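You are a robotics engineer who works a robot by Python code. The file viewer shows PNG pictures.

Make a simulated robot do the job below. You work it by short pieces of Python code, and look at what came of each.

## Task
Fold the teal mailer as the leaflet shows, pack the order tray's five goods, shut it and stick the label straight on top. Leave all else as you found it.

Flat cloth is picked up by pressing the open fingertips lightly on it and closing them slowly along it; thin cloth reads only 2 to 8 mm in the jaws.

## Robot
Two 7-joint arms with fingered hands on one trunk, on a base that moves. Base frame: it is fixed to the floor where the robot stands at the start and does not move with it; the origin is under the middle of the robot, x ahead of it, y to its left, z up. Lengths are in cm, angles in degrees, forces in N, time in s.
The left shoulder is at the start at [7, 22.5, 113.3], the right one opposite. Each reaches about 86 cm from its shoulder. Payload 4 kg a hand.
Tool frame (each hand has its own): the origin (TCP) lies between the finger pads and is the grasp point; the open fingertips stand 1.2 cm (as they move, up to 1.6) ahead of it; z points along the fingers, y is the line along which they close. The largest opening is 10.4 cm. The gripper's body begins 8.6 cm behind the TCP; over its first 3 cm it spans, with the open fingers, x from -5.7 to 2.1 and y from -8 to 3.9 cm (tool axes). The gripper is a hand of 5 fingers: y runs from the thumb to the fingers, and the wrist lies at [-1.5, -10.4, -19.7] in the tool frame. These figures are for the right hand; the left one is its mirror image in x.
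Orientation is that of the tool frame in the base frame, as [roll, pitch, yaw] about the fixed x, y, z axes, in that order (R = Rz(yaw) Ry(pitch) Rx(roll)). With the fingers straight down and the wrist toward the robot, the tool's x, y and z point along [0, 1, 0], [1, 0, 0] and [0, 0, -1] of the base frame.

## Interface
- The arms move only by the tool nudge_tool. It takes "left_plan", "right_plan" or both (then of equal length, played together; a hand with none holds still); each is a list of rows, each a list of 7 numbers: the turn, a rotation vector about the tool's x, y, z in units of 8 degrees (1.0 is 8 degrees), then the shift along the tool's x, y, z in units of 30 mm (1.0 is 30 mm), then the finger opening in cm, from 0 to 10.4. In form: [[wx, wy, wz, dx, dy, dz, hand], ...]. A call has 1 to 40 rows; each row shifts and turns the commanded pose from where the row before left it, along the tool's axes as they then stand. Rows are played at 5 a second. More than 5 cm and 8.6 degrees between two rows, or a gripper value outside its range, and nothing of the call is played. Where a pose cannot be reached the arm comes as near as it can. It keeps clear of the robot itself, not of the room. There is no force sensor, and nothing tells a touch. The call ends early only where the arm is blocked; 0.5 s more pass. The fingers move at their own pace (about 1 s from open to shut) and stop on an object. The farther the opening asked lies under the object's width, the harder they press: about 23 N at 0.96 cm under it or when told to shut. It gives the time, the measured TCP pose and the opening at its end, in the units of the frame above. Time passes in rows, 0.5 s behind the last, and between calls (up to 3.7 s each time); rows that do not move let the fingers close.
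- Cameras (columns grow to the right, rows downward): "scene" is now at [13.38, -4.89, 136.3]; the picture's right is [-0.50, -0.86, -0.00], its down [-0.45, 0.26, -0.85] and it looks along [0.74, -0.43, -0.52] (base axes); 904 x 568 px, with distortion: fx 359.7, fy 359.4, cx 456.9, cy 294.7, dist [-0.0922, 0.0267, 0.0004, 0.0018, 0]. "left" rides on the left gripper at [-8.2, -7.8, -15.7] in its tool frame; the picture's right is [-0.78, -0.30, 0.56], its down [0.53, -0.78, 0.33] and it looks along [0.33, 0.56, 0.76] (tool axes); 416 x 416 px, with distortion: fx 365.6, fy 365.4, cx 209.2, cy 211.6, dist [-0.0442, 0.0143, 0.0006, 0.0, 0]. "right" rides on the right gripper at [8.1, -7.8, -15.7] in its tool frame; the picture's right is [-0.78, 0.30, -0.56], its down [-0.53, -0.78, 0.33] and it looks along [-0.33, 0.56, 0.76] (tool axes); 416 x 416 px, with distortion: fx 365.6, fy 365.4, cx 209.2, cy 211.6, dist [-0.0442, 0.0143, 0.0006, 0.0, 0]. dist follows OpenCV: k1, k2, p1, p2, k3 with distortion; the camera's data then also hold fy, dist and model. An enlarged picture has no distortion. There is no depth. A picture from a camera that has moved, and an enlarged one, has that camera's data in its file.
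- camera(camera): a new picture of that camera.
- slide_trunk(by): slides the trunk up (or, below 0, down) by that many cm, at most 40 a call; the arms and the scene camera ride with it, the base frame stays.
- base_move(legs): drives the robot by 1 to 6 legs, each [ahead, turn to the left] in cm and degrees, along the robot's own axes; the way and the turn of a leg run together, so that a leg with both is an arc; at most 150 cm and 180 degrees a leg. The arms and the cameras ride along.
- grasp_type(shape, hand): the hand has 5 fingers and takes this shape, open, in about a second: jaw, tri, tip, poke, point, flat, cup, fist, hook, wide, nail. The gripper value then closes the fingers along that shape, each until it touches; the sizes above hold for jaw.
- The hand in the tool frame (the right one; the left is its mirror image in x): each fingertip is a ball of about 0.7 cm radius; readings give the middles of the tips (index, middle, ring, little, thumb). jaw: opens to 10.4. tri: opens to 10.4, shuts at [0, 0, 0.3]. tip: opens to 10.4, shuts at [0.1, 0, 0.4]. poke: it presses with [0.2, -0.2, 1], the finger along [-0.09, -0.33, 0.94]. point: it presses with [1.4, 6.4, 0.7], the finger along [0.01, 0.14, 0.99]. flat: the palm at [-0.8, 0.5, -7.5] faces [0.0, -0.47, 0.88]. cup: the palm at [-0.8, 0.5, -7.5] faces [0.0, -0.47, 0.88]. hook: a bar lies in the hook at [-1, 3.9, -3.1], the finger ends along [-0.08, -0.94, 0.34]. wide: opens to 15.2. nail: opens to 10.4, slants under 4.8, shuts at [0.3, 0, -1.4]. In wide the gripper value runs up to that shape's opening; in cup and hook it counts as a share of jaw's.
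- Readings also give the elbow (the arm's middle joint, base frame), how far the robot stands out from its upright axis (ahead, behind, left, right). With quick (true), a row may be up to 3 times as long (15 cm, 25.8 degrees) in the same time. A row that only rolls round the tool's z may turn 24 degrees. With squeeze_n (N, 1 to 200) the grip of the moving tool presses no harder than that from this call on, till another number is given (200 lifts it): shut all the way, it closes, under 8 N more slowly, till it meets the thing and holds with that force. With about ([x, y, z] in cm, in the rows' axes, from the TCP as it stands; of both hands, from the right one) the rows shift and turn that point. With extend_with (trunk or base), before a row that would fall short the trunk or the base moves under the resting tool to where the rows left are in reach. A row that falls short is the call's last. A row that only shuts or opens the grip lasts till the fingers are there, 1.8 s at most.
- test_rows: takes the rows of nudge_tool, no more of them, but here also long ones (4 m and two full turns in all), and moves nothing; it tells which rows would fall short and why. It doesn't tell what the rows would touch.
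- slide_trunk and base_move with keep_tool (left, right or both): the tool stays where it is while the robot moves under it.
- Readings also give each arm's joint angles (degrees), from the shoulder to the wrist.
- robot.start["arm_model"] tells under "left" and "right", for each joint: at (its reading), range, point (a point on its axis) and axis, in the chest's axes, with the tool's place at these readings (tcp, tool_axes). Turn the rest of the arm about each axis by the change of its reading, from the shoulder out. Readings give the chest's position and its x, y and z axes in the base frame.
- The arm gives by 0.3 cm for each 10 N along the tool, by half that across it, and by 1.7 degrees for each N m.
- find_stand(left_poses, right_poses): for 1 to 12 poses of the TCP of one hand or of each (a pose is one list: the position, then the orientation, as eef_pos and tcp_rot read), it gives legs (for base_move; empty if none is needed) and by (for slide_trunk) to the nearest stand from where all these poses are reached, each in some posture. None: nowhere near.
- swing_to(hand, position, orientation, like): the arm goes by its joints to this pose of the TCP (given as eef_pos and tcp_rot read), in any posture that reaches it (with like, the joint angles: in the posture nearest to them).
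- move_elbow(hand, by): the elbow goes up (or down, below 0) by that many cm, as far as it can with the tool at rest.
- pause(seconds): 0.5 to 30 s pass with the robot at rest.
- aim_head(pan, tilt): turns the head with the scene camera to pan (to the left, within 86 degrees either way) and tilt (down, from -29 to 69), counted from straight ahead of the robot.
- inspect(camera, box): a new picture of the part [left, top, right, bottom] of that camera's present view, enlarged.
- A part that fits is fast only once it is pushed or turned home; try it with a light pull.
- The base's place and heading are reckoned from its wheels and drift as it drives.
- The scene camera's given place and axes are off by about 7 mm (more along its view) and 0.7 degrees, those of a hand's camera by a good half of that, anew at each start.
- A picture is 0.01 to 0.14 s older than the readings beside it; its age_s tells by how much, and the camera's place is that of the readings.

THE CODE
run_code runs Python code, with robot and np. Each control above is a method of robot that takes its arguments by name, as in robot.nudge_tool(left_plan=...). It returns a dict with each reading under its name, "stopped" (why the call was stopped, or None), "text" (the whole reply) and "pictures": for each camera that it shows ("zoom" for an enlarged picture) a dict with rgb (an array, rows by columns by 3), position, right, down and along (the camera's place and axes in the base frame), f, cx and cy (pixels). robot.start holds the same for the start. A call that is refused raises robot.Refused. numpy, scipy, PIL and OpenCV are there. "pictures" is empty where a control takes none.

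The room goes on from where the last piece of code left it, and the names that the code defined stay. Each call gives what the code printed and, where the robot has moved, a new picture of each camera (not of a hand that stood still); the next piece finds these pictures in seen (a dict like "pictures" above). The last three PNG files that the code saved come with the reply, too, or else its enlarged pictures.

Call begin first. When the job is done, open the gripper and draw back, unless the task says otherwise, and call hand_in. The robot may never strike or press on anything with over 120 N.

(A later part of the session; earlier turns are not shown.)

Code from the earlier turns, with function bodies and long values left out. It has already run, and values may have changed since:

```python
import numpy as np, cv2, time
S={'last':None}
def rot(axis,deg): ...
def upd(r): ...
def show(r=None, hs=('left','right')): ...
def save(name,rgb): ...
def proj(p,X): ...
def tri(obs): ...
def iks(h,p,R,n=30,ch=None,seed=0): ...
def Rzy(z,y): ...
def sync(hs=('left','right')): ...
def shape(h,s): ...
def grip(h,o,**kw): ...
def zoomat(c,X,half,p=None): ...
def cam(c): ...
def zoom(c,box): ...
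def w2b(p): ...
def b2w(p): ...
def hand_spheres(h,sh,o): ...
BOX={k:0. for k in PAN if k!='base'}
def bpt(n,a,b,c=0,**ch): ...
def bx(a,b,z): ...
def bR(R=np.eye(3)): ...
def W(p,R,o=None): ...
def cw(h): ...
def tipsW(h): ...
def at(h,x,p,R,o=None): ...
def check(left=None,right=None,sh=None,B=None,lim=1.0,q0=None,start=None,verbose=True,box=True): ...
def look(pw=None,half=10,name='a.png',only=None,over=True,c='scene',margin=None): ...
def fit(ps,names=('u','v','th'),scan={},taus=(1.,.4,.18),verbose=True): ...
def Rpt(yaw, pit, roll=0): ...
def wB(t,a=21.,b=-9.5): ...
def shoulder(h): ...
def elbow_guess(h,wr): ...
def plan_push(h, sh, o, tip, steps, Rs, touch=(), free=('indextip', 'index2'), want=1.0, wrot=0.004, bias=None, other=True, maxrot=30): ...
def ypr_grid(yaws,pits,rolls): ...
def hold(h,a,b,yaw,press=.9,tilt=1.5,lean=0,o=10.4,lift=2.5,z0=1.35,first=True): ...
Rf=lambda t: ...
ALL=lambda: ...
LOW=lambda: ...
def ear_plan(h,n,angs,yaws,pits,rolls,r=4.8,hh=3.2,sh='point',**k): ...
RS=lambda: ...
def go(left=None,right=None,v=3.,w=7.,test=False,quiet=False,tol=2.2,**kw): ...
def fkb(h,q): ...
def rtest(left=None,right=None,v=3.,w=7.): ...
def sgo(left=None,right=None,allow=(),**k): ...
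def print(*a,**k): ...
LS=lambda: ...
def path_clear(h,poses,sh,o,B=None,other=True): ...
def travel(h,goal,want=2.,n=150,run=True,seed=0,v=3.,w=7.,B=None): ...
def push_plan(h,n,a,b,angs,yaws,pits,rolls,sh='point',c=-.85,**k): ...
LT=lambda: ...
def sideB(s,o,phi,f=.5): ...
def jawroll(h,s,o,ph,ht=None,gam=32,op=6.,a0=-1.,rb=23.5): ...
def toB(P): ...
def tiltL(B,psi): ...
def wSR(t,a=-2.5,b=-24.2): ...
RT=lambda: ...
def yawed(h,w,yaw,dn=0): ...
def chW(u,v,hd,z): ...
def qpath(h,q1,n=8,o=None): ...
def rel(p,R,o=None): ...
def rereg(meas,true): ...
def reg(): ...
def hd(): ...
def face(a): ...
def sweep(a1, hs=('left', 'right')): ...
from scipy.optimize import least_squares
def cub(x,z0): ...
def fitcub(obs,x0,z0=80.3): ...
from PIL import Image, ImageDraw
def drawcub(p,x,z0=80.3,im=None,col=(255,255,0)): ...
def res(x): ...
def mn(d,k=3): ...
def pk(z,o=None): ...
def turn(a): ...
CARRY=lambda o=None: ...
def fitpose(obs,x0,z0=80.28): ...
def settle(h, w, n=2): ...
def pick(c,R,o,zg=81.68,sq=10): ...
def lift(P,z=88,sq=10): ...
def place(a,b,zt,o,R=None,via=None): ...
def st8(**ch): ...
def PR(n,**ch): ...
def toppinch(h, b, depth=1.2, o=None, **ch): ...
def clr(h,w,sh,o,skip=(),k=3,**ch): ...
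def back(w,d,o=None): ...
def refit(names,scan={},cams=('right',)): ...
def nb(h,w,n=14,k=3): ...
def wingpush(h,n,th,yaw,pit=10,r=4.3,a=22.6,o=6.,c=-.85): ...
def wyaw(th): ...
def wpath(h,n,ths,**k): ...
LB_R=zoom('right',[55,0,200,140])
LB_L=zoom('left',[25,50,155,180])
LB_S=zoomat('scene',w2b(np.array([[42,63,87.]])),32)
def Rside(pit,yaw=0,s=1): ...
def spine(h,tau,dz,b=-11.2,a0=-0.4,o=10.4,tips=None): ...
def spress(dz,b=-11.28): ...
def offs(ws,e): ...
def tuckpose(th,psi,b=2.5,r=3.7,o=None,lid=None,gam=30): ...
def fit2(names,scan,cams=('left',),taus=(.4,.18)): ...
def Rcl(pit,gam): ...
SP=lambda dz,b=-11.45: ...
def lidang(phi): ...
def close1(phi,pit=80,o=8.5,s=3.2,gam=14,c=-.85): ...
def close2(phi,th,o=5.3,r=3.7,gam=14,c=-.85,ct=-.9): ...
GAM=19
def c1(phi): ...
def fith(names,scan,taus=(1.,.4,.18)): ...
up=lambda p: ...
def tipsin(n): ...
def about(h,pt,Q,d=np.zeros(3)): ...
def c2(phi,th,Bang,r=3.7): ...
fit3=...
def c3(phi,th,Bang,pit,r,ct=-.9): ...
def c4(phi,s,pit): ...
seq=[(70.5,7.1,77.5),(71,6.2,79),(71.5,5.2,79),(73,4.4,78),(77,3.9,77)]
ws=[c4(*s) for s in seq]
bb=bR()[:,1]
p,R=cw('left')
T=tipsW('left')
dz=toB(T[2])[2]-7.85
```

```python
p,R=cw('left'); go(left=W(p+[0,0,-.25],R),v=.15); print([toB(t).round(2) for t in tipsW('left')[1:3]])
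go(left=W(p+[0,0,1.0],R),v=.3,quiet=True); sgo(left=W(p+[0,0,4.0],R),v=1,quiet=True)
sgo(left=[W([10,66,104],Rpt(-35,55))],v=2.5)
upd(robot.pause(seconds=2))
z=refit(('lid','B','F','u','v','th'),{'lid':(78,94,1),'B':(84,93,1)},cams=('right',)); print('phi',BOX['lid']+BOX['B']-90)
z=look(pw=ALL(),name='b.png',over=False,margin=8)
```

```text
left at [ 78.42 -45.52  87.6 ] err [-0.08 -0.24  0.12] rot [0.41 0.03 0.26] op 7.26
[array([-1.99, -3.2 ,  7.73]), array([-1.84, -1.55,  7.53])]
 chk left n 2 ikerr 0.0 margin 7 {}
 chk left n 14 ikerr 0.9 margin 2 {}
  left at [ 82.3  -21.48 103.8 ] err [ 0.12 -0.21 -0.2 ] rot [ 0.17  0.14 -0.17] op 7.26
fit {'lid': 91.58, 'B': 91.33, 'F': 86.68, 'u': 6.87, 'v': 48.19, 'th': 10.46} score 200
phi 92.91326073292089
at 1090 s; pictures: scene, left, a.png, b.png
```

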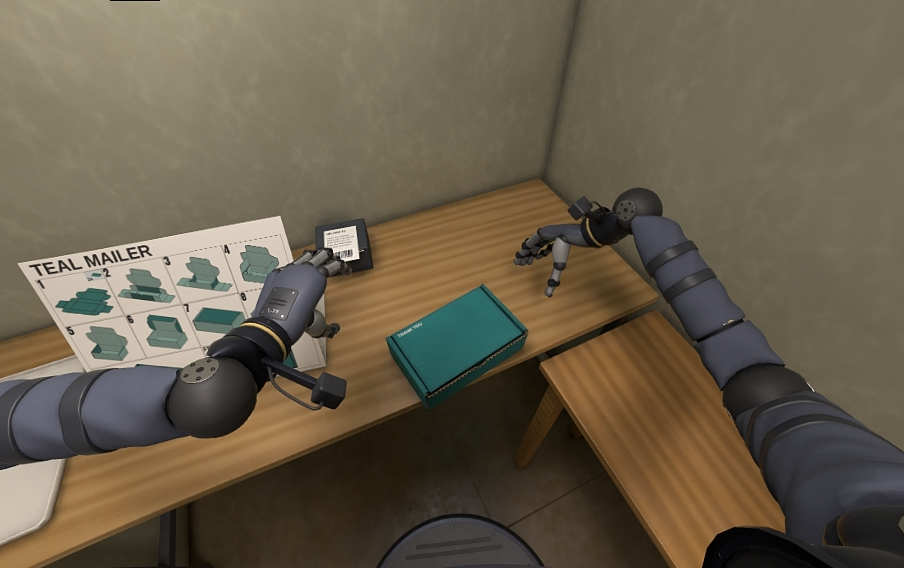

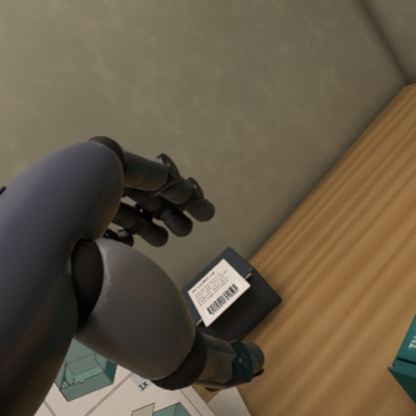

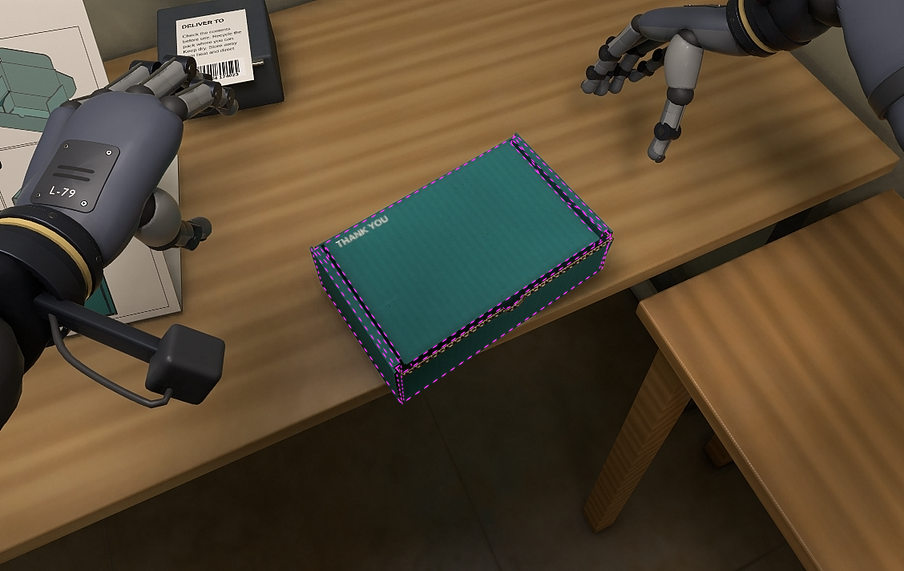

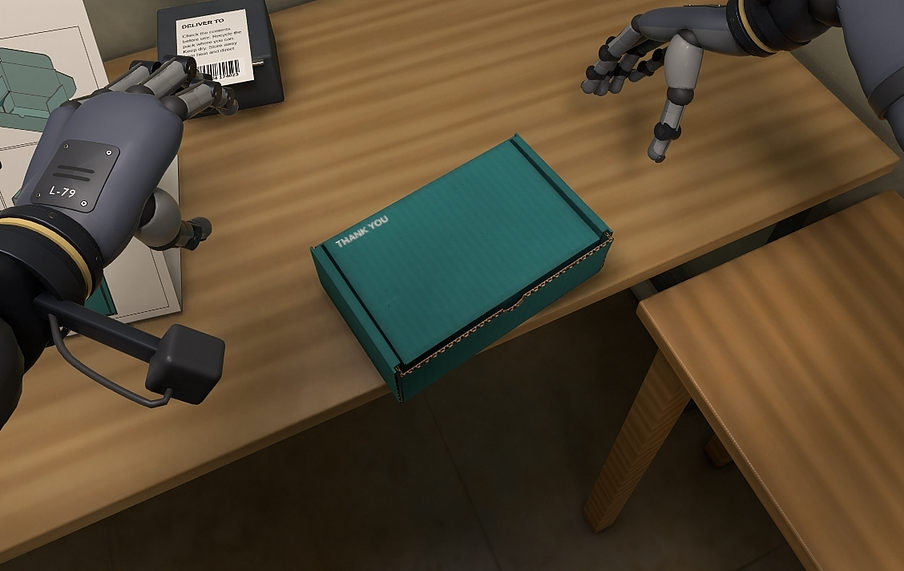

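```python
zb0=zoomat('scene',w2b(np.array([bx(-7,11,7),bx(-7,-11,7),bx(7,-11,7),bx(7,11,7),bx(-7,11,0)])),5)
upd(robot.pause(seconds=20))
zb1=zoomat('scene',w2b(np.array([bx(-7,11,7),bx(-7,-11,7),bx(7,-11,7),bx(7,11,7),bx(-7,11,0)])),5)
for q in (zb0,zb1): fit([q],('lid','B','F'),taus=(.4,.18))
save('a.png',zb1['rgb'])
U=lambda p: np.array(Image.fromarray(p['rgb']).resize((624,624),Image.BICUBIC))
print(LB_R['rgb'].shape,LB_L['rgb'].shape,LB_S['rgb'].shape)
save('b.png',np.hstack([LB_R['rgb'],LB_L['rgb']])); save('c.png',LB_S['rgb'])
```

```text
fit {'lid': 91.67, 'B': 91.12, 'F': 85.92} score 159
fit {'lid': 91.67, 'B': 91.15, 'F': 85.89} score 159
(416, 416, 3) (416, 416, 3) (571, 904, 3)
at 1110 s; pictures: scene, a.png, b.png, c.png
```

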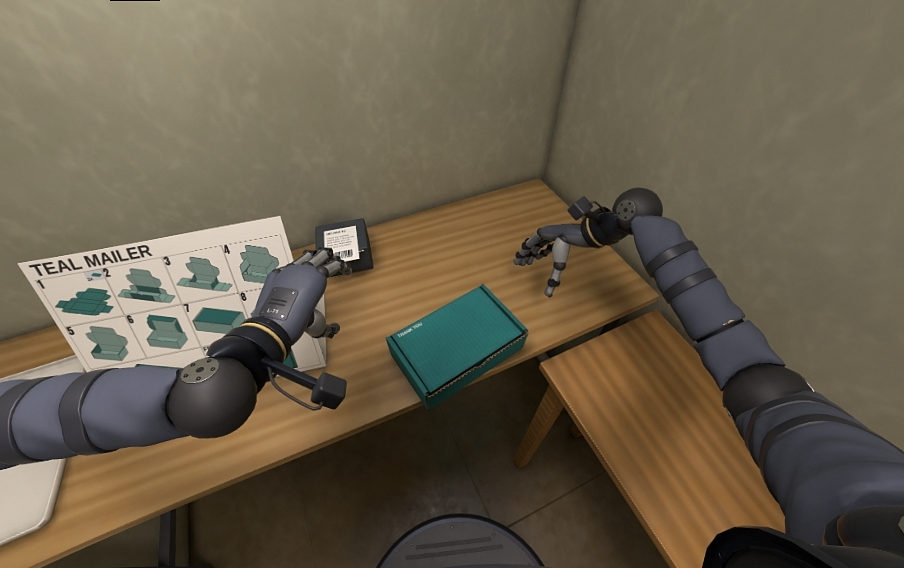

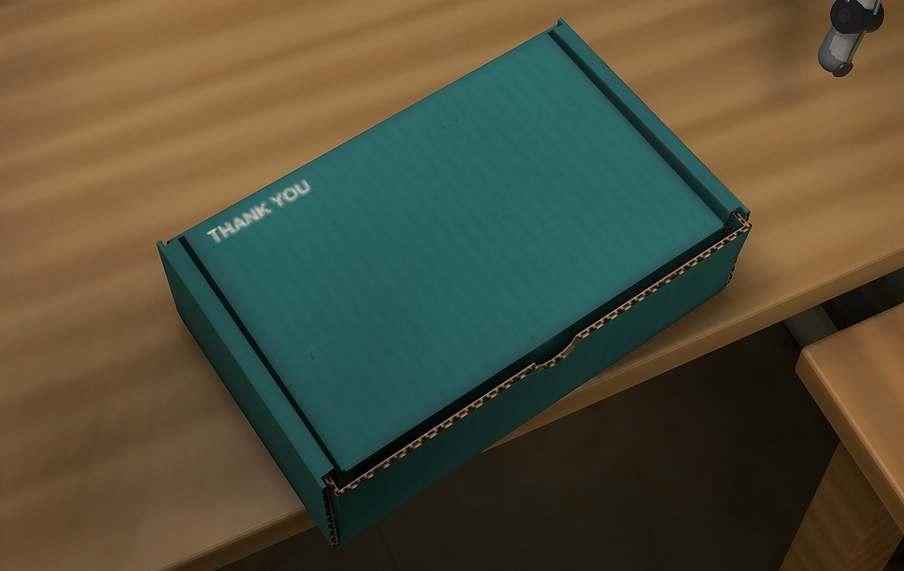

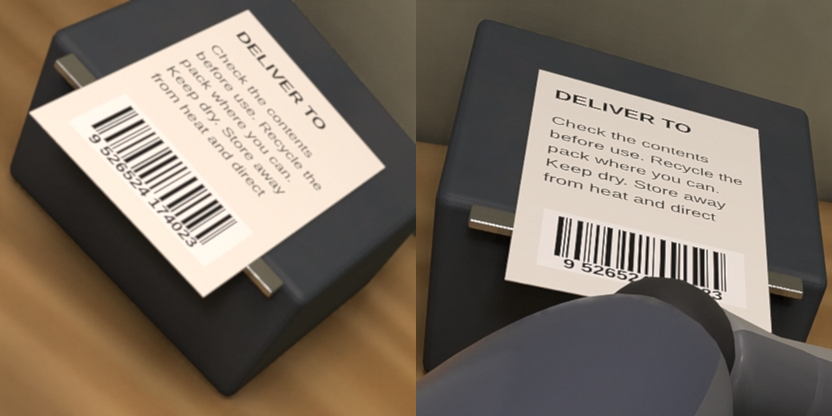

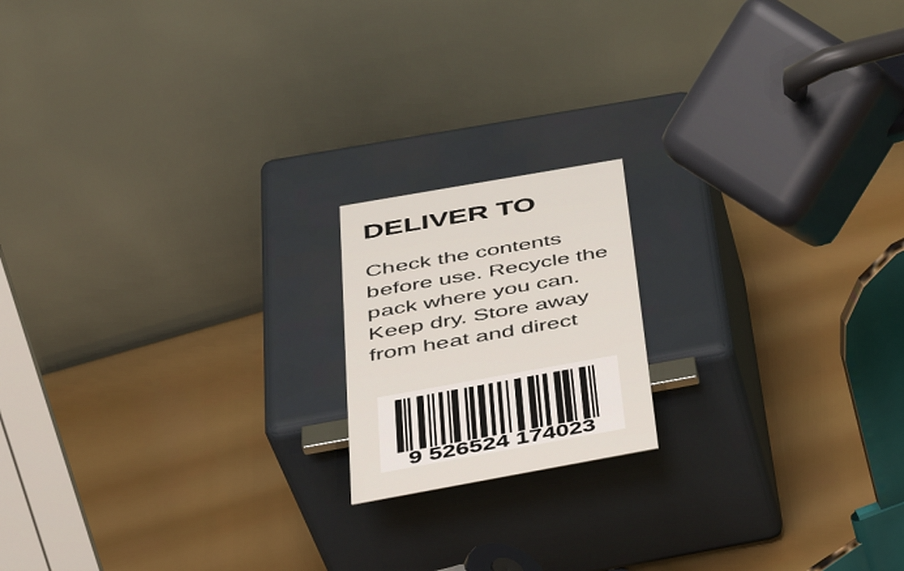

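```python
def T3(*obs):
    r=tri(list(obs)); X=r[0] if isinstance(r,tuple) else r; X=np.array(X).ravel()[:3]
    print(b2w(X).round(2),[np.round(proj(p,X[None]).ravel()-uv,1).tolist() for p,uv in obs]); return b2w(X)
LC=np.array([T3((LB_S,(340,206)),(LB_R,(249,10)),(LB_L,(123,70))),T3((LB_S,(623,159)),(LB_R,(385,167)),(LB_L,(342,129))),T3((LB_S,(658,448)),(LB_R,(204,298))),T3((LB_S,(352,504)),(LB_R,(29,114)),(LB_L,(89,281)))])
BAR=np.array([T3((LB_S,(302,441)),(LB_R,(55,62)),(LB_L,(54,219))),T3((LB_S,(698,374)),(LB_R,(271,290)),(LB_L,(387,289)))])
print('sides',[np.linalg.norm(LC[i]-LC[(i+1)%4]).round(2) for i in range(4)])
d=(LC[0]+LC[1]-LC[2]-LC[3])/2; ang=np.degrees(np.arctan2(d[1],d[0])); e=(LC[0]+LC[3]-LC[1]-LC[2])/2; print('axis',ang,np.degrees(np.arctan2(e[1],e[0]))-90,'pitch',np.degrees(np.arcsin(d[2]/np.linalg.norm(d))))
ax=d/np.linalg.norm(d); print('overhang',(BAR.mean(0)-(LC[2]+LC[3])/2)@ax, 'bar z',BAR[:,2])
sgo(left=[W([14,58,112],Rpt(-30,55))],quiet=True)
zl=zoom('scene',[120,270,330,420]); save('a.png',zl['rgb'])
```

```text
[45.97 65.13 87.49] [[0.3, -3.2], [-1.3, -0.8], [0.4, 2.2]]
[44.43 57.69 87.63] [[-0.8, -3.1], [-0.8, -0.6], [0.7, 2.4]]
[33.94 59.71 86.84] [[0.1, 0.0], [-0.0, -0.1]]
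[34.74 67.17 87.44] [[0.3, -2.6], [-0.6, -0.8], [-0.2, 2.4]]
[37.3  67.87 87.48] [[0.8, 0.9], [0.7, -3.2], [0.9, 2.5]]
[35.45 58.15 87.62] [[-3.0, -3.9], [0.2, 0.5], [0.6, 3.4]]
sides [np.float64(7.6), np.float64(10.71), np.float64(7.53), np.float64(11.42)]
axis -10.582178574962724 -8.935614860384845 pitch 2.179880974913424
overhang 2.091936217912858 bar z [87.48 87.62]
 chk left n 6 ikerr 0.7 margin 2 {}
at 1111 s; pictures: scene, left, a.png
```

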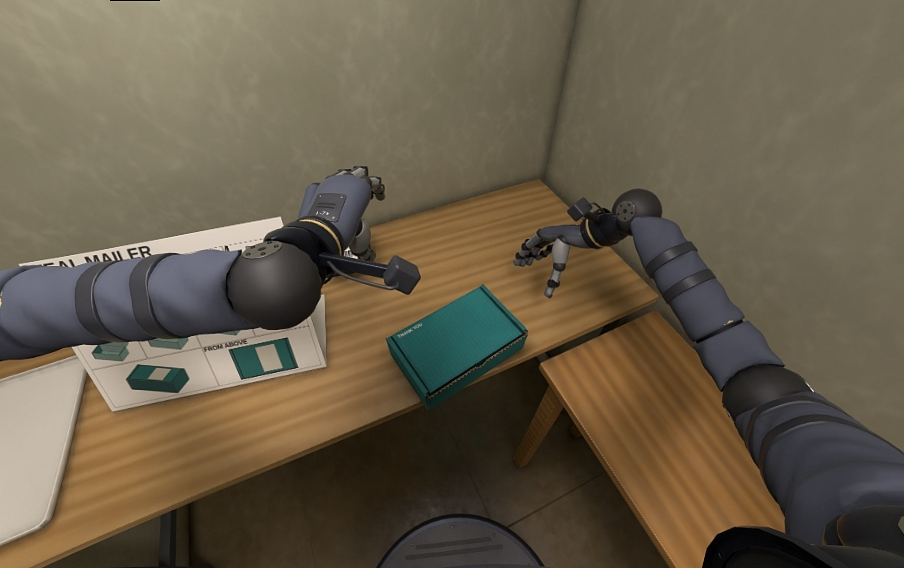

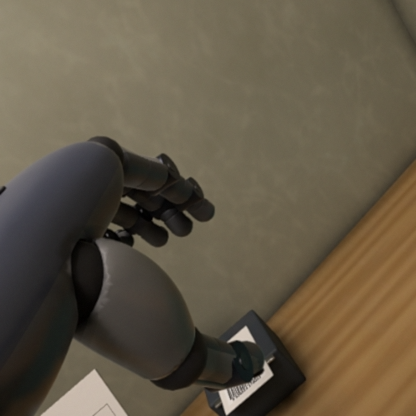

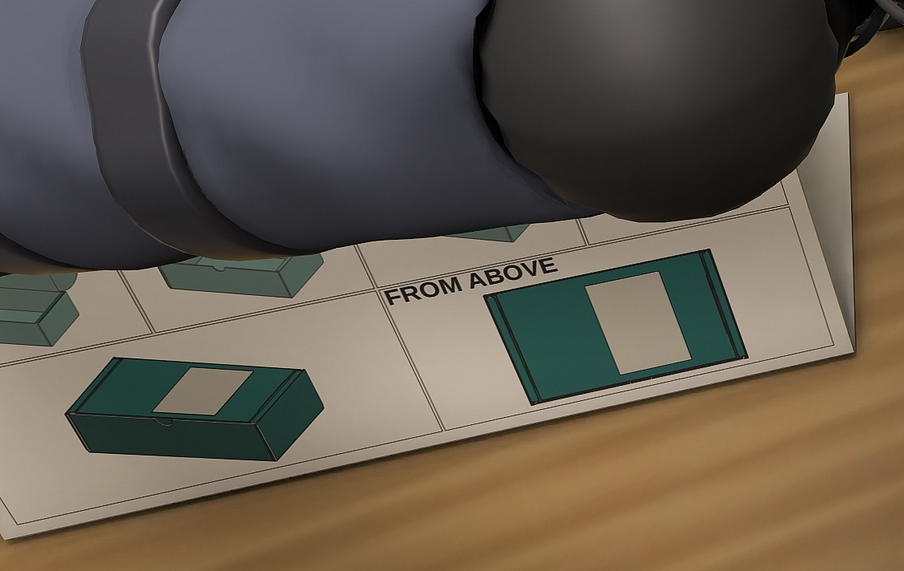

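```python
import cv2
Hm=cv2.getPerspectiveTransform(np.float32([(484,296),(710,250),(748,358),(532,405)]),np.float32([(7.06,11.4),(7.06,-11.4),(-7.06,-11.4),(-7.06,11.4)]))
print('leaflet label (a,b)',cv2.perspectiveTransform(np.float32([[(585,286),(659,271),(691,359),(619,375)]]),Hm).round(2))
BOX.update(tuck=88,wL=89,wR=89)
TR=np.array(S['last']['right_fingertips'])
def fpush(Bs,gap,pit=50,z=3.6):
    Rb=rot([0,0,1],Bs[2]); pr=np.radians(pit)
    R0=Rzy([np.cos(pr),0,-np.sin(pr)],[0,-1,0]); d=R0@(TR[0]-TR[4]); R=Rb@rot([0,0,1],-90-np.degrees(np.arctan2(d[1],d[0])))@R0
    P=np.array([Bs[0],Bs[1],80])+Rb@np.array([-6.92-.25-.08-.73-gap,0,z])
    return W(P-R@(TR[0]+TR[4])/2,R,None)
B0=np.array([BOX['u'],BOX['v'],BOX['th']]); cen=B0[:2]+rot([0,0,1],B0[2])[:2,:2]@np.array([0,-20.])
def Bat(da): return np.r_[cen+rot([0,0,1],da)[:2,:2]@(B0[:2]-cen),B0[2]+da]
print(Bat(-10.5))
w0=fpush(B0,2.0); print(clr('right',w0,'jaw',9.),nb('right',w0,k=3)); w1=fpush(Bat(-10.5),0); print(clr('right',w1,'jaw',9.,u=10.5,th=0),nb('right',w1,k=3))
wp=travel('right',w0,want=2.5,run=False); check(right=wp,lim=3); rtest(right=wp)
```

```text
leaflet label (a,b) [[[ 5.84  1.76]
  [ 5.82 -5.77]
  [-5.63 -5.69]
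  [-5.69  1.93]]]
[10.51 48.52 -0.04]
[(2.0, 'F', 'thumbtip'), (2.6, 'tuck', 'thumbtip'), (3.4, 'lid', 'indextip')] [(93, [-6, 18, -51, 120, -44, -88, 127]), (97, [16, 29, -75, 120, -29, -102, 147]), (116, [76, 9, -140, 120, 25, -105, -148])]
[(0.0, 'F', 'thumbtip'), (0.6, 'tuck', 'thumbtip'), (1.2, 'table', 'ringtip')] [(92, [-7, -4, -41, 106, -57, -85, 123]), (95, [-15, -17, -30, 106, -66, -71, 115]), (114, [72, 6, -127, 106, 33, -107, -154])]
 travel right cost 1.0 lack 0.0 goal clr [2.  3.5 8.3 9.  9. ]
 chk right n 24 ikerr 0.0 margin 5 {'F': (2.0, 'thumbtip', 23), 'tuck': (2.6, 'thumbtip', 23)}
at 1111 s; pictures: scene
```

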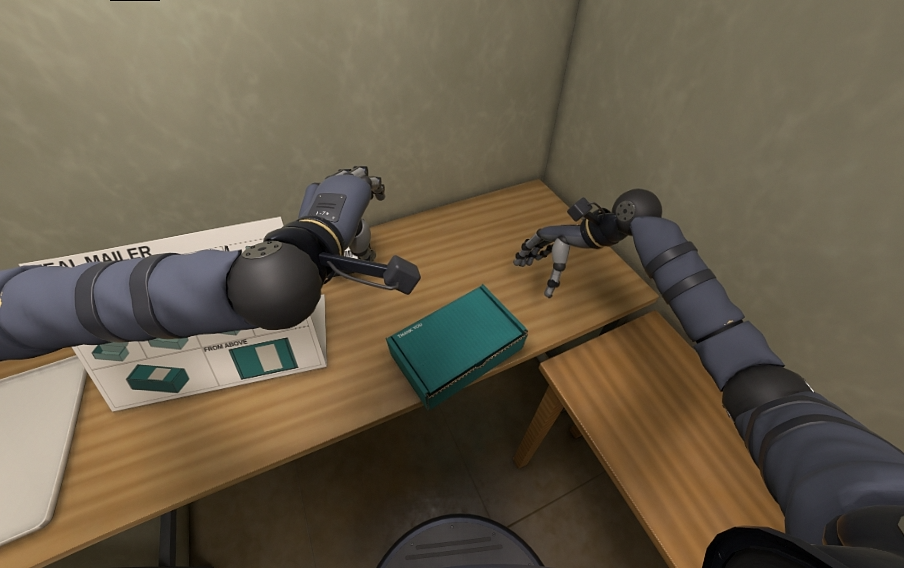

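```python
FP=lambda Bs,gap: fpush(Bs,gap,pit=42,z=4.2)
w0=FP(B0,2.0); wp=travel('right',w0,want=2.5,run=False)
push=[FP(B0,0.3)]+[FP(Bat(da),0) for da in (-2,-4,-6,-8,-10.5)]
print(clr('right',push[-1],'jaw',9.,u=10.5,th=0))
sgo(right=wp,v=2.5); show(hs=('right',))
e=b2w(np.array(S['last']['right_elbow']))
if e[2]>97: upd(robot.move_elbow(hand='right',by=float(95-e[2]))); sync(hs=('right',)); show(hs=('right',))
if rtest(right=push):
    go(right=push,v=.5,w=2); sgo(right=FP(Bat(-10.5),2.5),v=1,verbose=False)
    BOX.update(u=10.5,v=48.5,th=0)
    z=refit(('u','v','th'),{'u':(8,12,.4),'v':(46,51,.4),'th':(-4,6,1)},cams=('right',))
```

```text
travel right cost 0.8 lack 0.0 goal clr [2.  3.7 8.4 9.  9. ]
[(-0.0, 'F', 'thumbtip'), (0.6, 'tuck', 'thumbtip'), (1.4, 'lid', 'index2')]
 chk right n 23 ikerr 0.0 margin 6 {}
  right at [ 72.89 -43.39  84.32] err [ 0.06 -0.14  0.12] rot [ 0.16 -0.47  0.06] op 8.95
t 1115.7 stopped: None base [34.16, -28.0, -7.9] chest [34.31, -28.26, 125.07]
  right [72.89, -43.39, 84.32] [-180.0, -48.5, 18.9] open 8.95 jaw q [-17.7, 12.6, -41.1, 119.9, -54.2, -70.5, 128.2] elb [28.99, -56.37, 93.8]
  right at [ 77.69 -40.09  84.2 ] err [-0.07 -0.09  0.  ] rot [ 0.1  -0.19  0.14] op 9.14
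  right at [ 75.23 -40.51  84.23] err [-0.08 -0.03  0.03] rot [ 0.1  -0.19  0.14] op 9.14
fit {'u': 10.55, 'v': 48.38, 'th': -0.18} score 203
at 1120 s; pictures: scene, right, a.png
```

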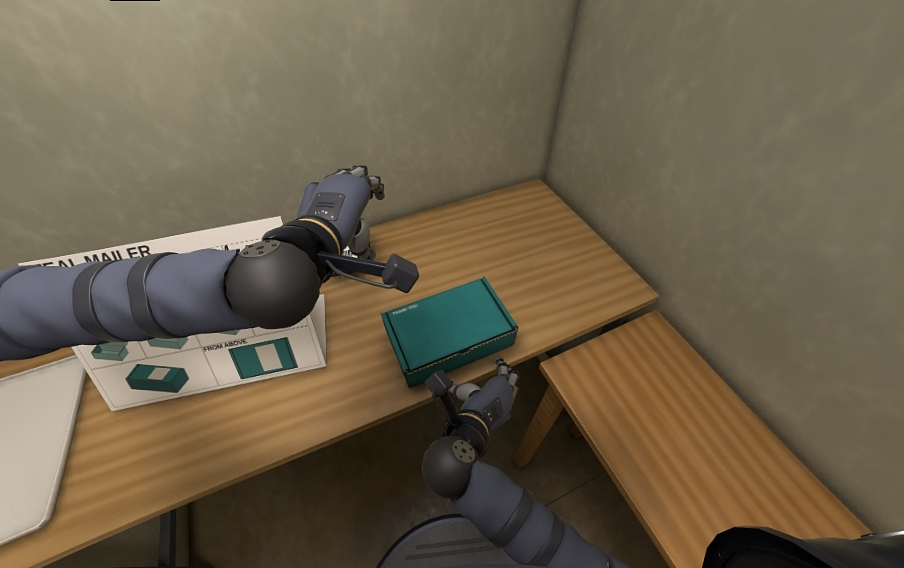

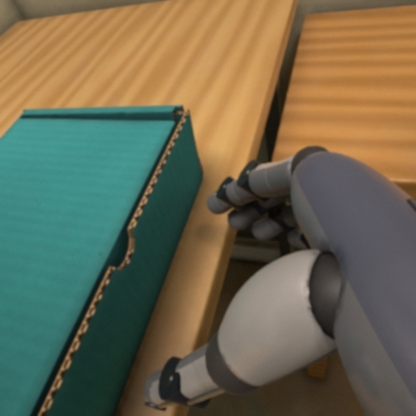

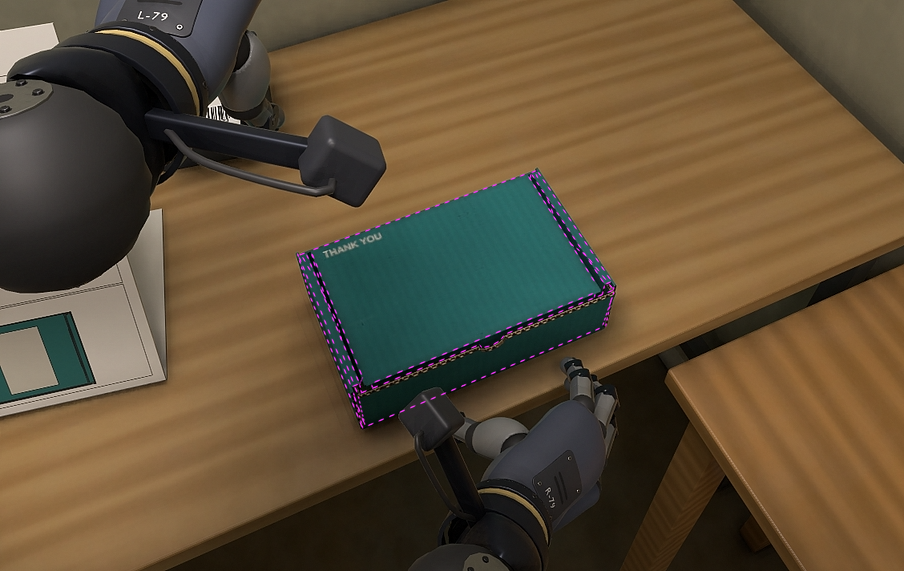

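```python
LA=-9.3; LF=np.array([34.13,63.45,87.5])
def Rup(yaw,pit=0): return rot([0,0,1],yaw)@rot([0,1,0],pit)@Rzy([1,0,0],[0,0,-1])
def lpick(h,d=1.0,o=None,side=0,pit=0,dz=0,yaw=0):
    P=LF+rot([0,0,1],LA)@np.array([d,side,dz]); return at(h,(0,0,.35),P,Rup(LA+yaw,pit),o)
def lplace(h,pit=14): return at(h,(0,0,.35),bx(-4.6,-2,9.3),bR(Rup(0,pit)))
def allik(h,w,ch=None,n=24):
    out=[(round(b2w(o[2])[2]),round(o[0]),o[1].round().astype(int).tolist()) for o in iks(h,w[0],w[1],n=n,ch=ch)]
    out.sort(key=lambda t:-t[1]); return out[:4]
for h in ('left','right'):
    print(h,clr(h,lpick(h),'jaw',3.,k=4),clr(h,lpick(h,d=-2),'jaw',3.,k=3),clr(h,lplace(h),'jaw',.2,k=4))
    for ch in (None,chW(-29,65,-18,120),chW(-29,65,5,120)):
        print('  pick',allik(h,lpick(h),ch)); print('  place',allik(h,lplace(h),ch))
```

```text
left [(1.2, 'leaflet', 'camera'), (1.2, 'printer', 'middletip'), (2.5, 'table', 'middle1'), (4.8, 'oL', 'palm')] [(2.5, 'oL', 'palm'), (2.5, 'table', 'middle1'), (2.9, 'B', 'palm')] [(-0.2, 'F', 'middle1'), (0.5, 'lid', 'middle1'), (0.5, 'tuck', 'middle1'), (3.9, 'iR', 'little2')]
  pick [(110, 51, [60, 28, -91, 76, 8, -57, -88]), (108, 50, [56, 27, -85, 76, 6, -57, -92]), (105, 49, [48, 26, -72, 76, 1, -57, -101]), (104, 48, [46, 25, -68, 76, 0, -57, -104])]
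  place [(107, 13, [58, -5, -96, 87, 22, -102, -69]), (97, 12, [28, -10, -66, 87, -18, -103, -101]), (97, 11, [30, -9, -68, 87, -15, -104, -99]), (99, 10, [34, -8, -72, 87, -9, -105, -94])]
  pick [(96, 39, [33, 32, -57, 105, -4, -74, -110]), (97, 39, [35, 33, -60, 105, -4, -74, -108]), (105, 39, [57, 38, -89, 105, 5, -74, -88]), (92, 39, [23, 25, -43, 105, -9, -72, -123])]
  place [(89, 5, [7, -17, -64, 104, -43, -110, -117]), (89, 5, [7, -17, -64, 104, -43, -110, -117]), (89, 4, [8, -17, -64, 104, -42, -111, -116]), (89, 4, [3, -19, -62, 104, 133, 107, 60])]
  pick [(103, 32, [58, 9, -89, 84, 7, -64, -102]), (104, 32, [60, 9, -92, 84, 8, -63, -99]), (101, 32, [55, 9, -85, 84, 5, -64, -105]), (99, 31, [49, 8, -77, 84, 2, -64, -112])]
  place []
right [(0.7, 'leaflet', 'little0'), (1.2, 'printer', 'middletip'), (2.5, 'table', 'middle1'), (6.5, 'B', 'camera')] [(0.7, 'leaflet', 'little0'), (2.5, 'table', 'middle1'), (4.2, 'printer', 'middletip')] [(-0.2, 'F', 'middle1'), (0.5, 'lid', 'middle1'), (0.5, 'tuck', 'middle1'), (6.1, 'table', 'middle1')]
  pick []
  place [(111, 23, [59, 37, -99, 121, 15, -70, -99]), (98, 23, [22, 31, -57, 121, 8, -77, -133]), (95, 23, [12, 24, -45, 121, 4, -78, -146]), (107, 23, [50, 38, -89, 121, 14, -72, -107])]
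  pick [(101, 10, [53, -13, -84, 63, 0, -70, -101]), (100, 9, [50, -14, -80, 63, -4, -70, -104]), (100, 9, [50, -14, -79, 63, -4, -70, -105]), (99, 8, [46, -15, -74, 63, -9, -69, -109])]
  place []
  pick [(94, 33, [37, 10, -59, 88, -14, -82, -108]), (94, 33, [36, 10, -58, 88, -14, -82, -109]), (94, 32, [35, 9, -56, 88, -16, -82, -111]), (96, 31, [42, 13, -67, 88, -8, -84, -102])]
  place []
at 1120 s; pictures: none, as the robot has not moved
```

```python
g=W([20,36,99],Rside(22,yaw=-8),4.2)
wp=travel('right',g,want=3,run=False); check(right=wp,lim=3)
sgo(right=wp,v=2.5,verbose=False)
shape('left','tri'); print(S['last']['left_fingertips'],S['last']['left_opening'])
grip('left',3.); grip('left',0); grip('left',3.); show()
```

```text
travel right cost 2.7 lack -0.2 goal clr [9. 9. 9. 9. 9.]
 chk right n 24 ikerr 0.0 margin 13 {}
  right at [ 97.62 -48.98  99.16] err [-0.14 -0.19  0.16] rot [-0.19 -0.24 -0.05] op 4.18
left tri open 9.58 tips [[-0.89, 5.6, 0.32], [0.78, 5.91, 0.36], [2.53, -0.69, -5.1], [3.64, -1.01, -5.52], [-0.07, -5.98, 0.19]]
[[-0.89, 5.6, 0.32], [0.78, 5.91, 0.36], [2.53, -0.69, -5.1], [3.64, -1.01, -5.52], [-0.07, -5.98, 0.19]] 9.58
left open 2.82 tips [[-0.88, 2.22, 0.36], [0.83, 2.2, 0.44], [2.49, -0.77, -5.5], [3.54, -0.78, -6.24], [0.0, -2.28, 0.32]]
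left open 0.0 tips [[-0.66, 0.48, 0.44], [0.8, 0.14, 0.31], [2.45, -0.66, -5.78], [3.53, -0.7, -6.38], [-0.08, -0.15, 0.17]]
left open 2.99 tips [[-0.86, 2.17, 0.46], [0.86, 2.2, 0.4], [2.4, -0.76, -5.46], [3.63, -0.77, -6.27], [0.0, -2.25, 0.21]]
t 1130.2 stopped: None base [34.16, -28.0, -7.9] chest [34.31, -28.24, 125.21]
  left [87.66, -28.64, 111.89] [145.1, 0.3, 70.7] open 2.99 tri q [80.5, 42.2, -86.8, 133.8, 11.4, -81.1, 84.6] elb [72.14, 10.39, 121.02]
  right [97.64, -48.99, 99.16] [179.4, -67.8, 93.4] open 4.18 jaw q [43.5, 30.7, -35.8, 64.4, 110.2, -51.1, 3.8] elb [56.84, -70.04, 105.45]
at 1130 s; pictures: scene, right, left
```

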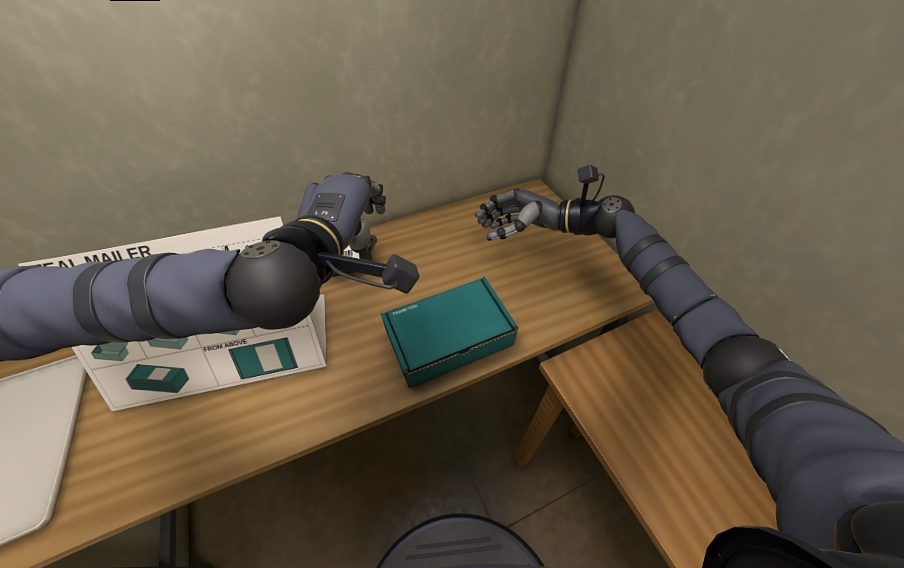

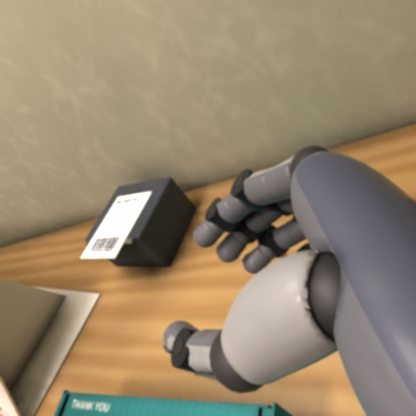

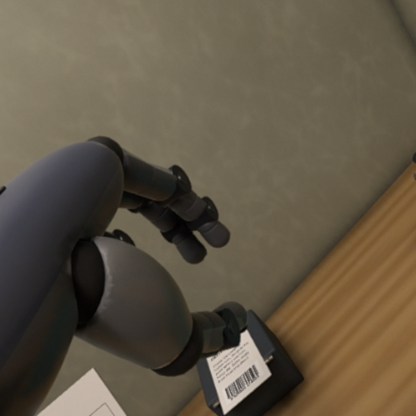

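```python
LB_R2=zoom('right',[70,175,170,275]); LB_L2=zoom('left',[195,316,295,416])
def dots(p,P,col=(255,0,0)):
    im=Image.fromarray(p['rgb']); d=ImageDraw.Draw(im)
    for q in proj(p,w2b(np.array(P))): d.ellipse([q[0]-1.5,q[1]-1.5,q[0]+1.5,q[1]+1.5],fill=col)
    return np.array(im)
def lcorn(F,ang,L=11.4,Wd=7.55): return F+np.array([[L,Wd/2,0],[L,-Wd/2,0],[0,-Wd/2,0],[0,Wd/2,0]])@rot([0,0,1],ang).T
save('a.png',np.array(Image.fromarray(np.hstack([dots(LB_R2,lcorn(LF,LA)),dots(LB_L2,lcorn(LF,LA))])).resize((1248,624),Image.BICUBIC)))
print(proj(LB_R2,w2b(lcorn(LF,LA)))*1.5)
try: print(hand_spheres('left','tri',3.)[0][[9,19,29,39,49]])
except Exception as e: print('ERR',e)
```

```text
[[298.69 130.33]
 [511.04  92.6 ]
 [285.34 506.23]
 [ 66.71 512.07]]
[[-0.6   2.2   0.37]
 [ 1.1   2.2   0.4 ]
 [ 2.5  -0.7  -5.6 ]
 [ 3.7  -0.8  -6.2 ]
 [-0.   -2.29  0.27]]
at 1130 s; pictures: a.png
```

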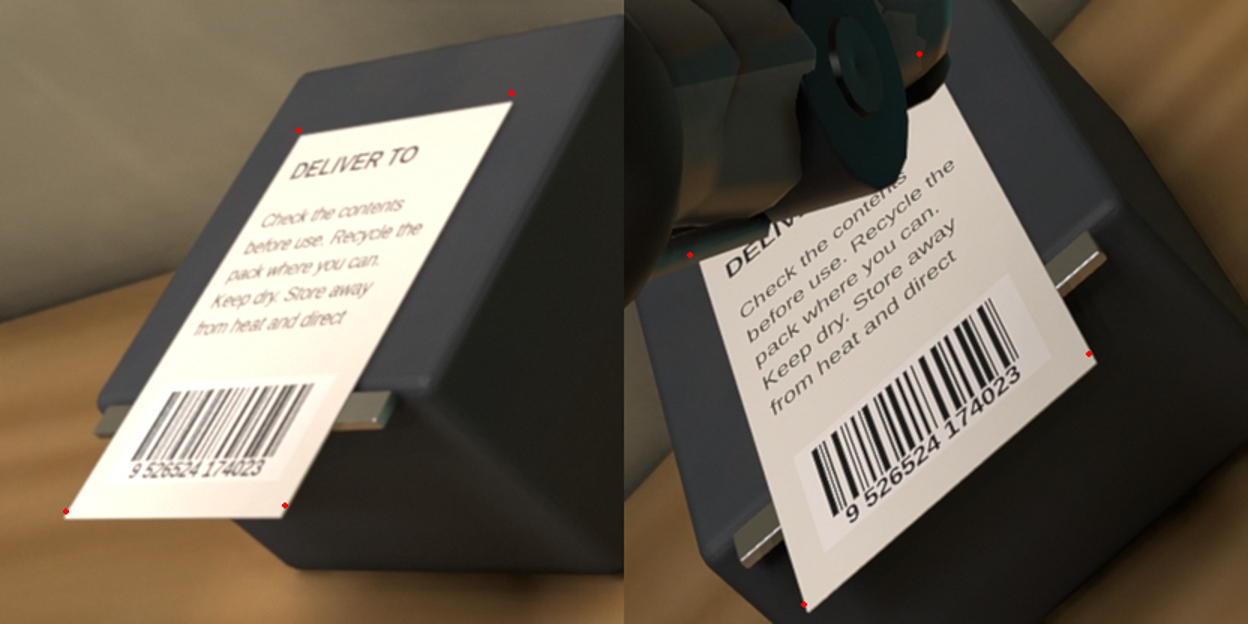

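```python
obsL=[(LB_S,{0:(340,206),1:(623,159),2:(658,448),3:(352,504)},1),(LB_R,{0:(249,10),1:(385,167),2:(204,298),3:(29,114)},1),(LB_L,{0:(123,70),1:(342,129),3:(89,281)},1),
      (LB_R2,{0:(298,136),1:(514,100),2:(284,518),3:(65,519)},1.5),(LB_L2,{0:(76,262),2:(474,363),3:(184,613)},1.5)]
def res(x):
    C=w2b(lcorn(x[:3],x[3],x[4],x[5])); return np.concatenate([((proj(p,C[list(d)])-np.array(list(d.values()))/k)/p['f']*np.linalg.norm(C[0]-np.array(p['position']))).ravel() for p,d,k in obsL])
r=least_squares(res,np.r_[LF,LA,11.4,7.55]); print(r.x.round(2),'rms cm',np.sqrt((r.fun**2).mean()).round(3))
LF=r.x[:3].copy(); LA=r.x[3]; LL,LW=r.x[4:]
g=lpick('left',d=-2.0,o=3.,side=-1.,dz=0)
print(clr('left',g,'tri',3.,k=5))
wp=[W([19,55,110],Rpt(-25,35,-50),3.),W([22,55,104],Rpt(-20,20,-110)),W([26,57,98],Rpt(-14,8,-160)),W([30,61,92],Rup(LA)),g]
print(np.round(Rpt(LA,0,-180)-Rup(LA),2).max())
print({k:v for k,v in check(left=wp,lim=4,verbose=True)['left'].items() if v[0]<6}); rtest(left=wp)
```

```text
[ 33.94  63.43  87.51 -10.1   11.41   7.6 ] rms cm 0.085
[(1.9, 'oL', 'palm'), (2.3, 'B', 'palm'), (2.3, 'eBL', 'palm'), (2.3, 'sL', 'palm'), (2.5, 'iL', 'palm')]
0.0
 chk left n 32 ikerr 2.5 margin 2 {'table': (2.5, 'middle1', 31), 'leaflet': (3.9, 'camera', 31), 'B': (2.3, 'palm', 31), 'lid': (2.5, 'palm', 30), 'eBL': (2.3, 'palm', 31), 'oL': (1.9, 'palm', 31), 'sL': (2.3, 'palm', 31), 'iL': (2.4, 'palm', 30), 'wL': (2.6, 'palm', 30)}
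{'table': (2.5, 'middle1', 31), 'printer': (4.4, 'middletip', 31), 'leaflet': (3.9, 'camera', 31), 'base': (5.4, 'palm', 31), 'B': (2.3, 'palm', 31), 'lid': (2.5, 'palm', 30), 'eBL': (2.3, 'palm', 31), 'oL': (1.9, 'palm', 31), 'sL': (2.3, 'palm', 31), 'iL': (2.4, 'palm', 30), 'wL': (2.6, 'palm', 30)}
REACH: left hand would fall short: row 24, 25, 26, 27, 28, 29, 30, 31 (row 24: the arm would meet the robot's body; short by 0.9 cm and 7.0 degrees; another posture of the arm reaches the last pose; with extend_with the robot looks for a place from which the rows are in reach)
left fingertips at the last pose, as now bent (base frame): [[104.2, -19.5, 85.3], [104.2, -21.3, 85.3], [98.3, -22.9, 88.2], [97.6, -24.1, 88.3], [104.1, -20.4, 89.8]]
at 1130 s; pictures: scene
```

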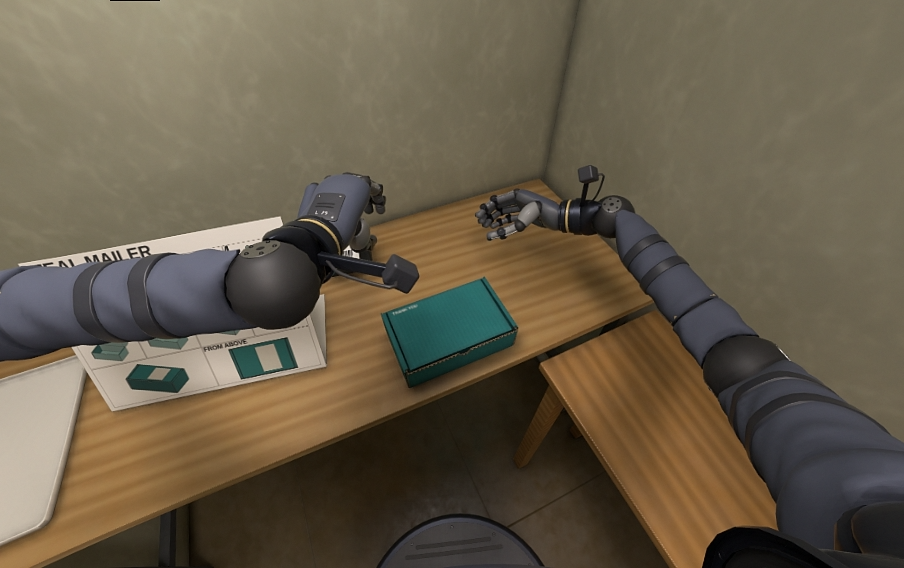

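```python
gup=W([28,58,101],Rup(LA-5,5),3.)
sol=allik('left',gup,n=30); print(sol)
q1=[s[2] for s in sol if s[2][5]<0][0]
wp1=qpath('left',q1,n=12,o=3.); print([b2w(w[0]).round().tolist() for w in wp1])
wp2=[gup,W([31.5,62,92],Rup(LA)),g]
print({k:v for k,v in check(left=wp1+wp2,lim=1,verbose=True)['left'].items() if v[0]<5}); rtest(left=wp1+wp2)
```

```text
[(113, 38, [66, 29, -80, 99, 22, -77, -103]), (113, 37, [65, 29, -79, 99, 22, -78, -104]), (111, 36, [61, 28, -74, 99, 20, -79, -108]), (104, 32, [45, 21, -52, 99, 8, -83, -125])]
[[15.0, 58.0, 111.0], [17.0, 59.0, 110.0], [18.0, 59.0, 109.0], [20.0, 60.0, 108.0], [21.0, 60.0, 107.0], [22.0, 61.0, 107.0], [24.0, 61.0, 106.0], [25.0, 60.0, 105.0], [26.0, 60.0, 105.0], [27.0, 59.0, 104.0], [28.0, 59.0, 103.0], [28.0, 58.0, 101.0]]
 chk left n 34 ikerr 0.0 margin 2 {}
{'table': (2.5, 'middle1', 33), 'printer': (4.3, 'middletip', 32), 'leaflet': (3.9, 'camera', 33), 'B': (2.3, 'palm', 33), 'lid': (2.6, 'palm', 33), 'eBL': (2.3, 'palm', 33), 'oL': (1.9, 'palm', 33), 'sL': (2.3, 'palm', 33), 'iL': (2.5, 'palm', 33), 'wL': (2.7, 'palm', 33)}
at 1130 s; pictures: scene
```

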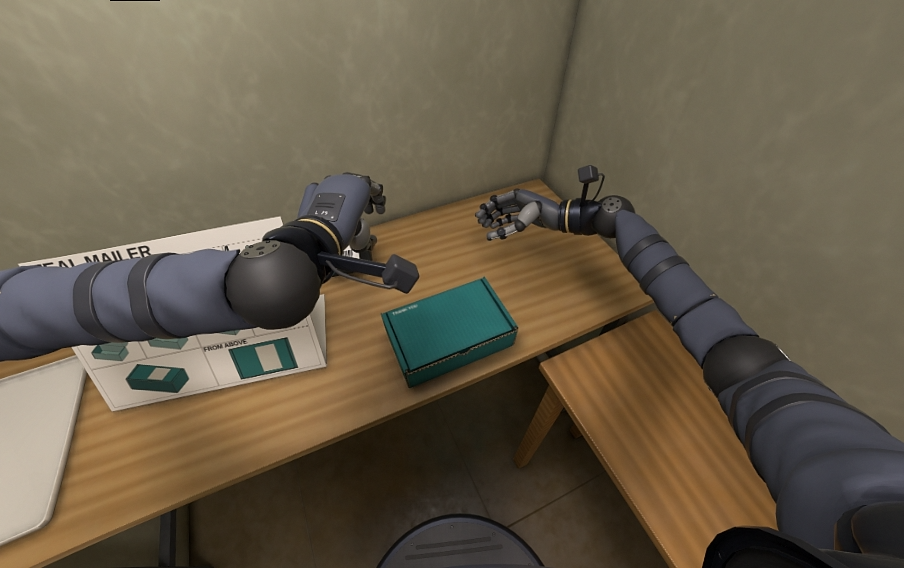

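```python
sgo(left=wp1+[gup],v=2.5,verbose=False); show(hs=('left',))
sgo(left=wp2[1:],v=1.5); EL=settle('left',g); print(EL); show(hs=('left',))
print(tipsW('left'))
za=zoom('right',[20,175,170,325]); pl=cam('left')
save('a.png',np.array(Image.fromarray(np.hstack([dots(za,lcorn(LF,LA,LL,LW)),dots(pl,lcorn(LF,LA,LL,LW))])).resize((1248,624),Image.BICUBIC)))
```

```text
left at [101.5  -25.92 100.97] err [ 0.11 -0.26 -0.03] rot [0.01 0.1  0.03] op 3.02
t 1138.0 stopped: None base [34.16, -28.0, -7.9] chest [34.42, -28.02, 125.29]
  left [101.5, -25.92, 100.97] [-95.1, 0.0, -94.0] open 3.02 tri q [101.0, 20.9, -126.8, 99.1, 39.0, -59.0, -70.8] elb [76.68, -1.0, 130.02]
 chk left n 9 ikerr 0.0 margin 15 {}
  left at [103.78 -20.35  87.46] err [-0.06 -0.12 -0.05] rot [-0.2  -0.   -0.37] op 3.02
[0.08 0.13 0.03]
t 1141.4 stopped: None base [34.16, -28.0, -7.9] chest [34.29, -28.15, 124.98]
  left [103.84, -20.26, 87.5] [-90.0, -0.1, -89.2] open 3.02 tri q [78.5, 23.0, -124.2, 83.3, 15.4, -57.2, -62.7] elb [75.75, 0.43, 117.85]
[[31.91 63.52 85.25]
 [31.69 61.91 85.3 ]
 [25.65 61.44 88.26]
 [24.63 60.38 88.28]
 [31.65 62.8  89.75]]
at 1141 s; pictures: scene, left, a.png
```

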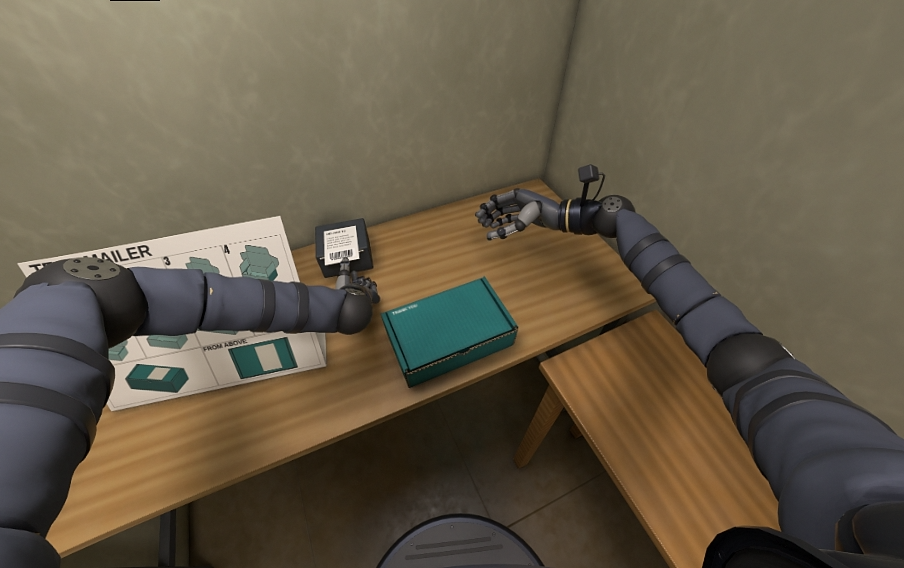

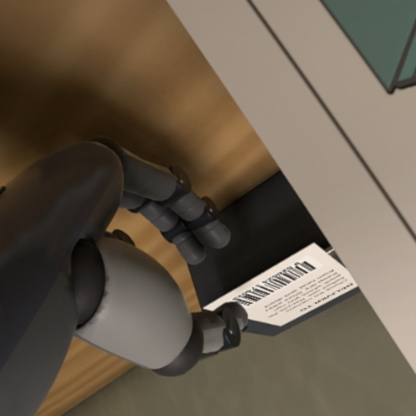

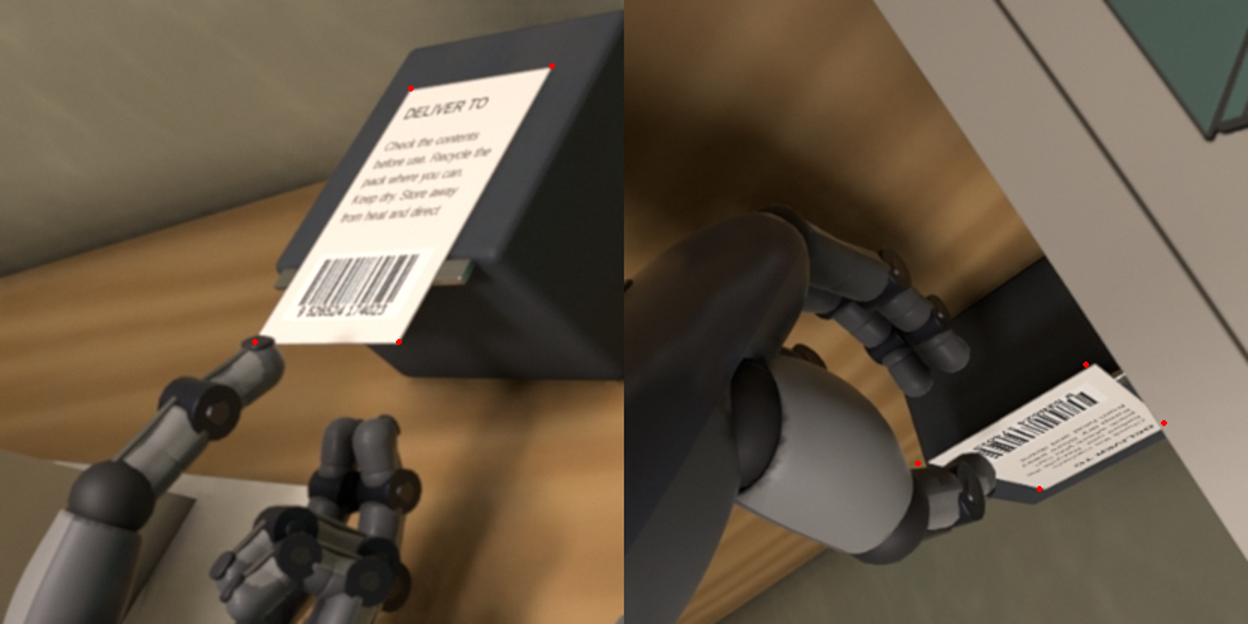

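```python
import inspect as _i
show()
p=cam('scene'); z=zoomat('scene',w2b(lcorn(LF,LA)),45,p); save('a.png',z['rgb'])
pl=cam('left'); pr=cam('right'); save('b.png',np.hstack([pl['rgb'],pr['rgb']])); save('c.png',p['rgb'])
print(tipsW('left'))
```

```text
t 1141.4 stopped: None base [34.16, -28.0, -7.9] chest [34.29, -28.15, 124.98]
  left [103.84, -20.26, 87.5] [-90.0, -0.1, -89.2] open 3.02 tri q [78.5, 23.0, -124.2, 83.3, 15.4, -57.2, -62.7] elb [75.75, 0.43, 117.85]
  right [97.6, -49.0, 99.16] [179.4, -67.8, 93.4] open 4.18 jaw q [44.1, 31.5, -37.5, 64.7, 111.7, -50.2, 3.6] elb [57.18, -70.3, 105.57]
[[31.91 63.52 85.25]
 [31.69 61.91 85.3 ]
 [25.65 61.44 88.26]
 [24.63 60.38 88.28]
 [31.65 62.8  89.75]]
at 1141 s; pictures: a.png, b.png, c.png
```

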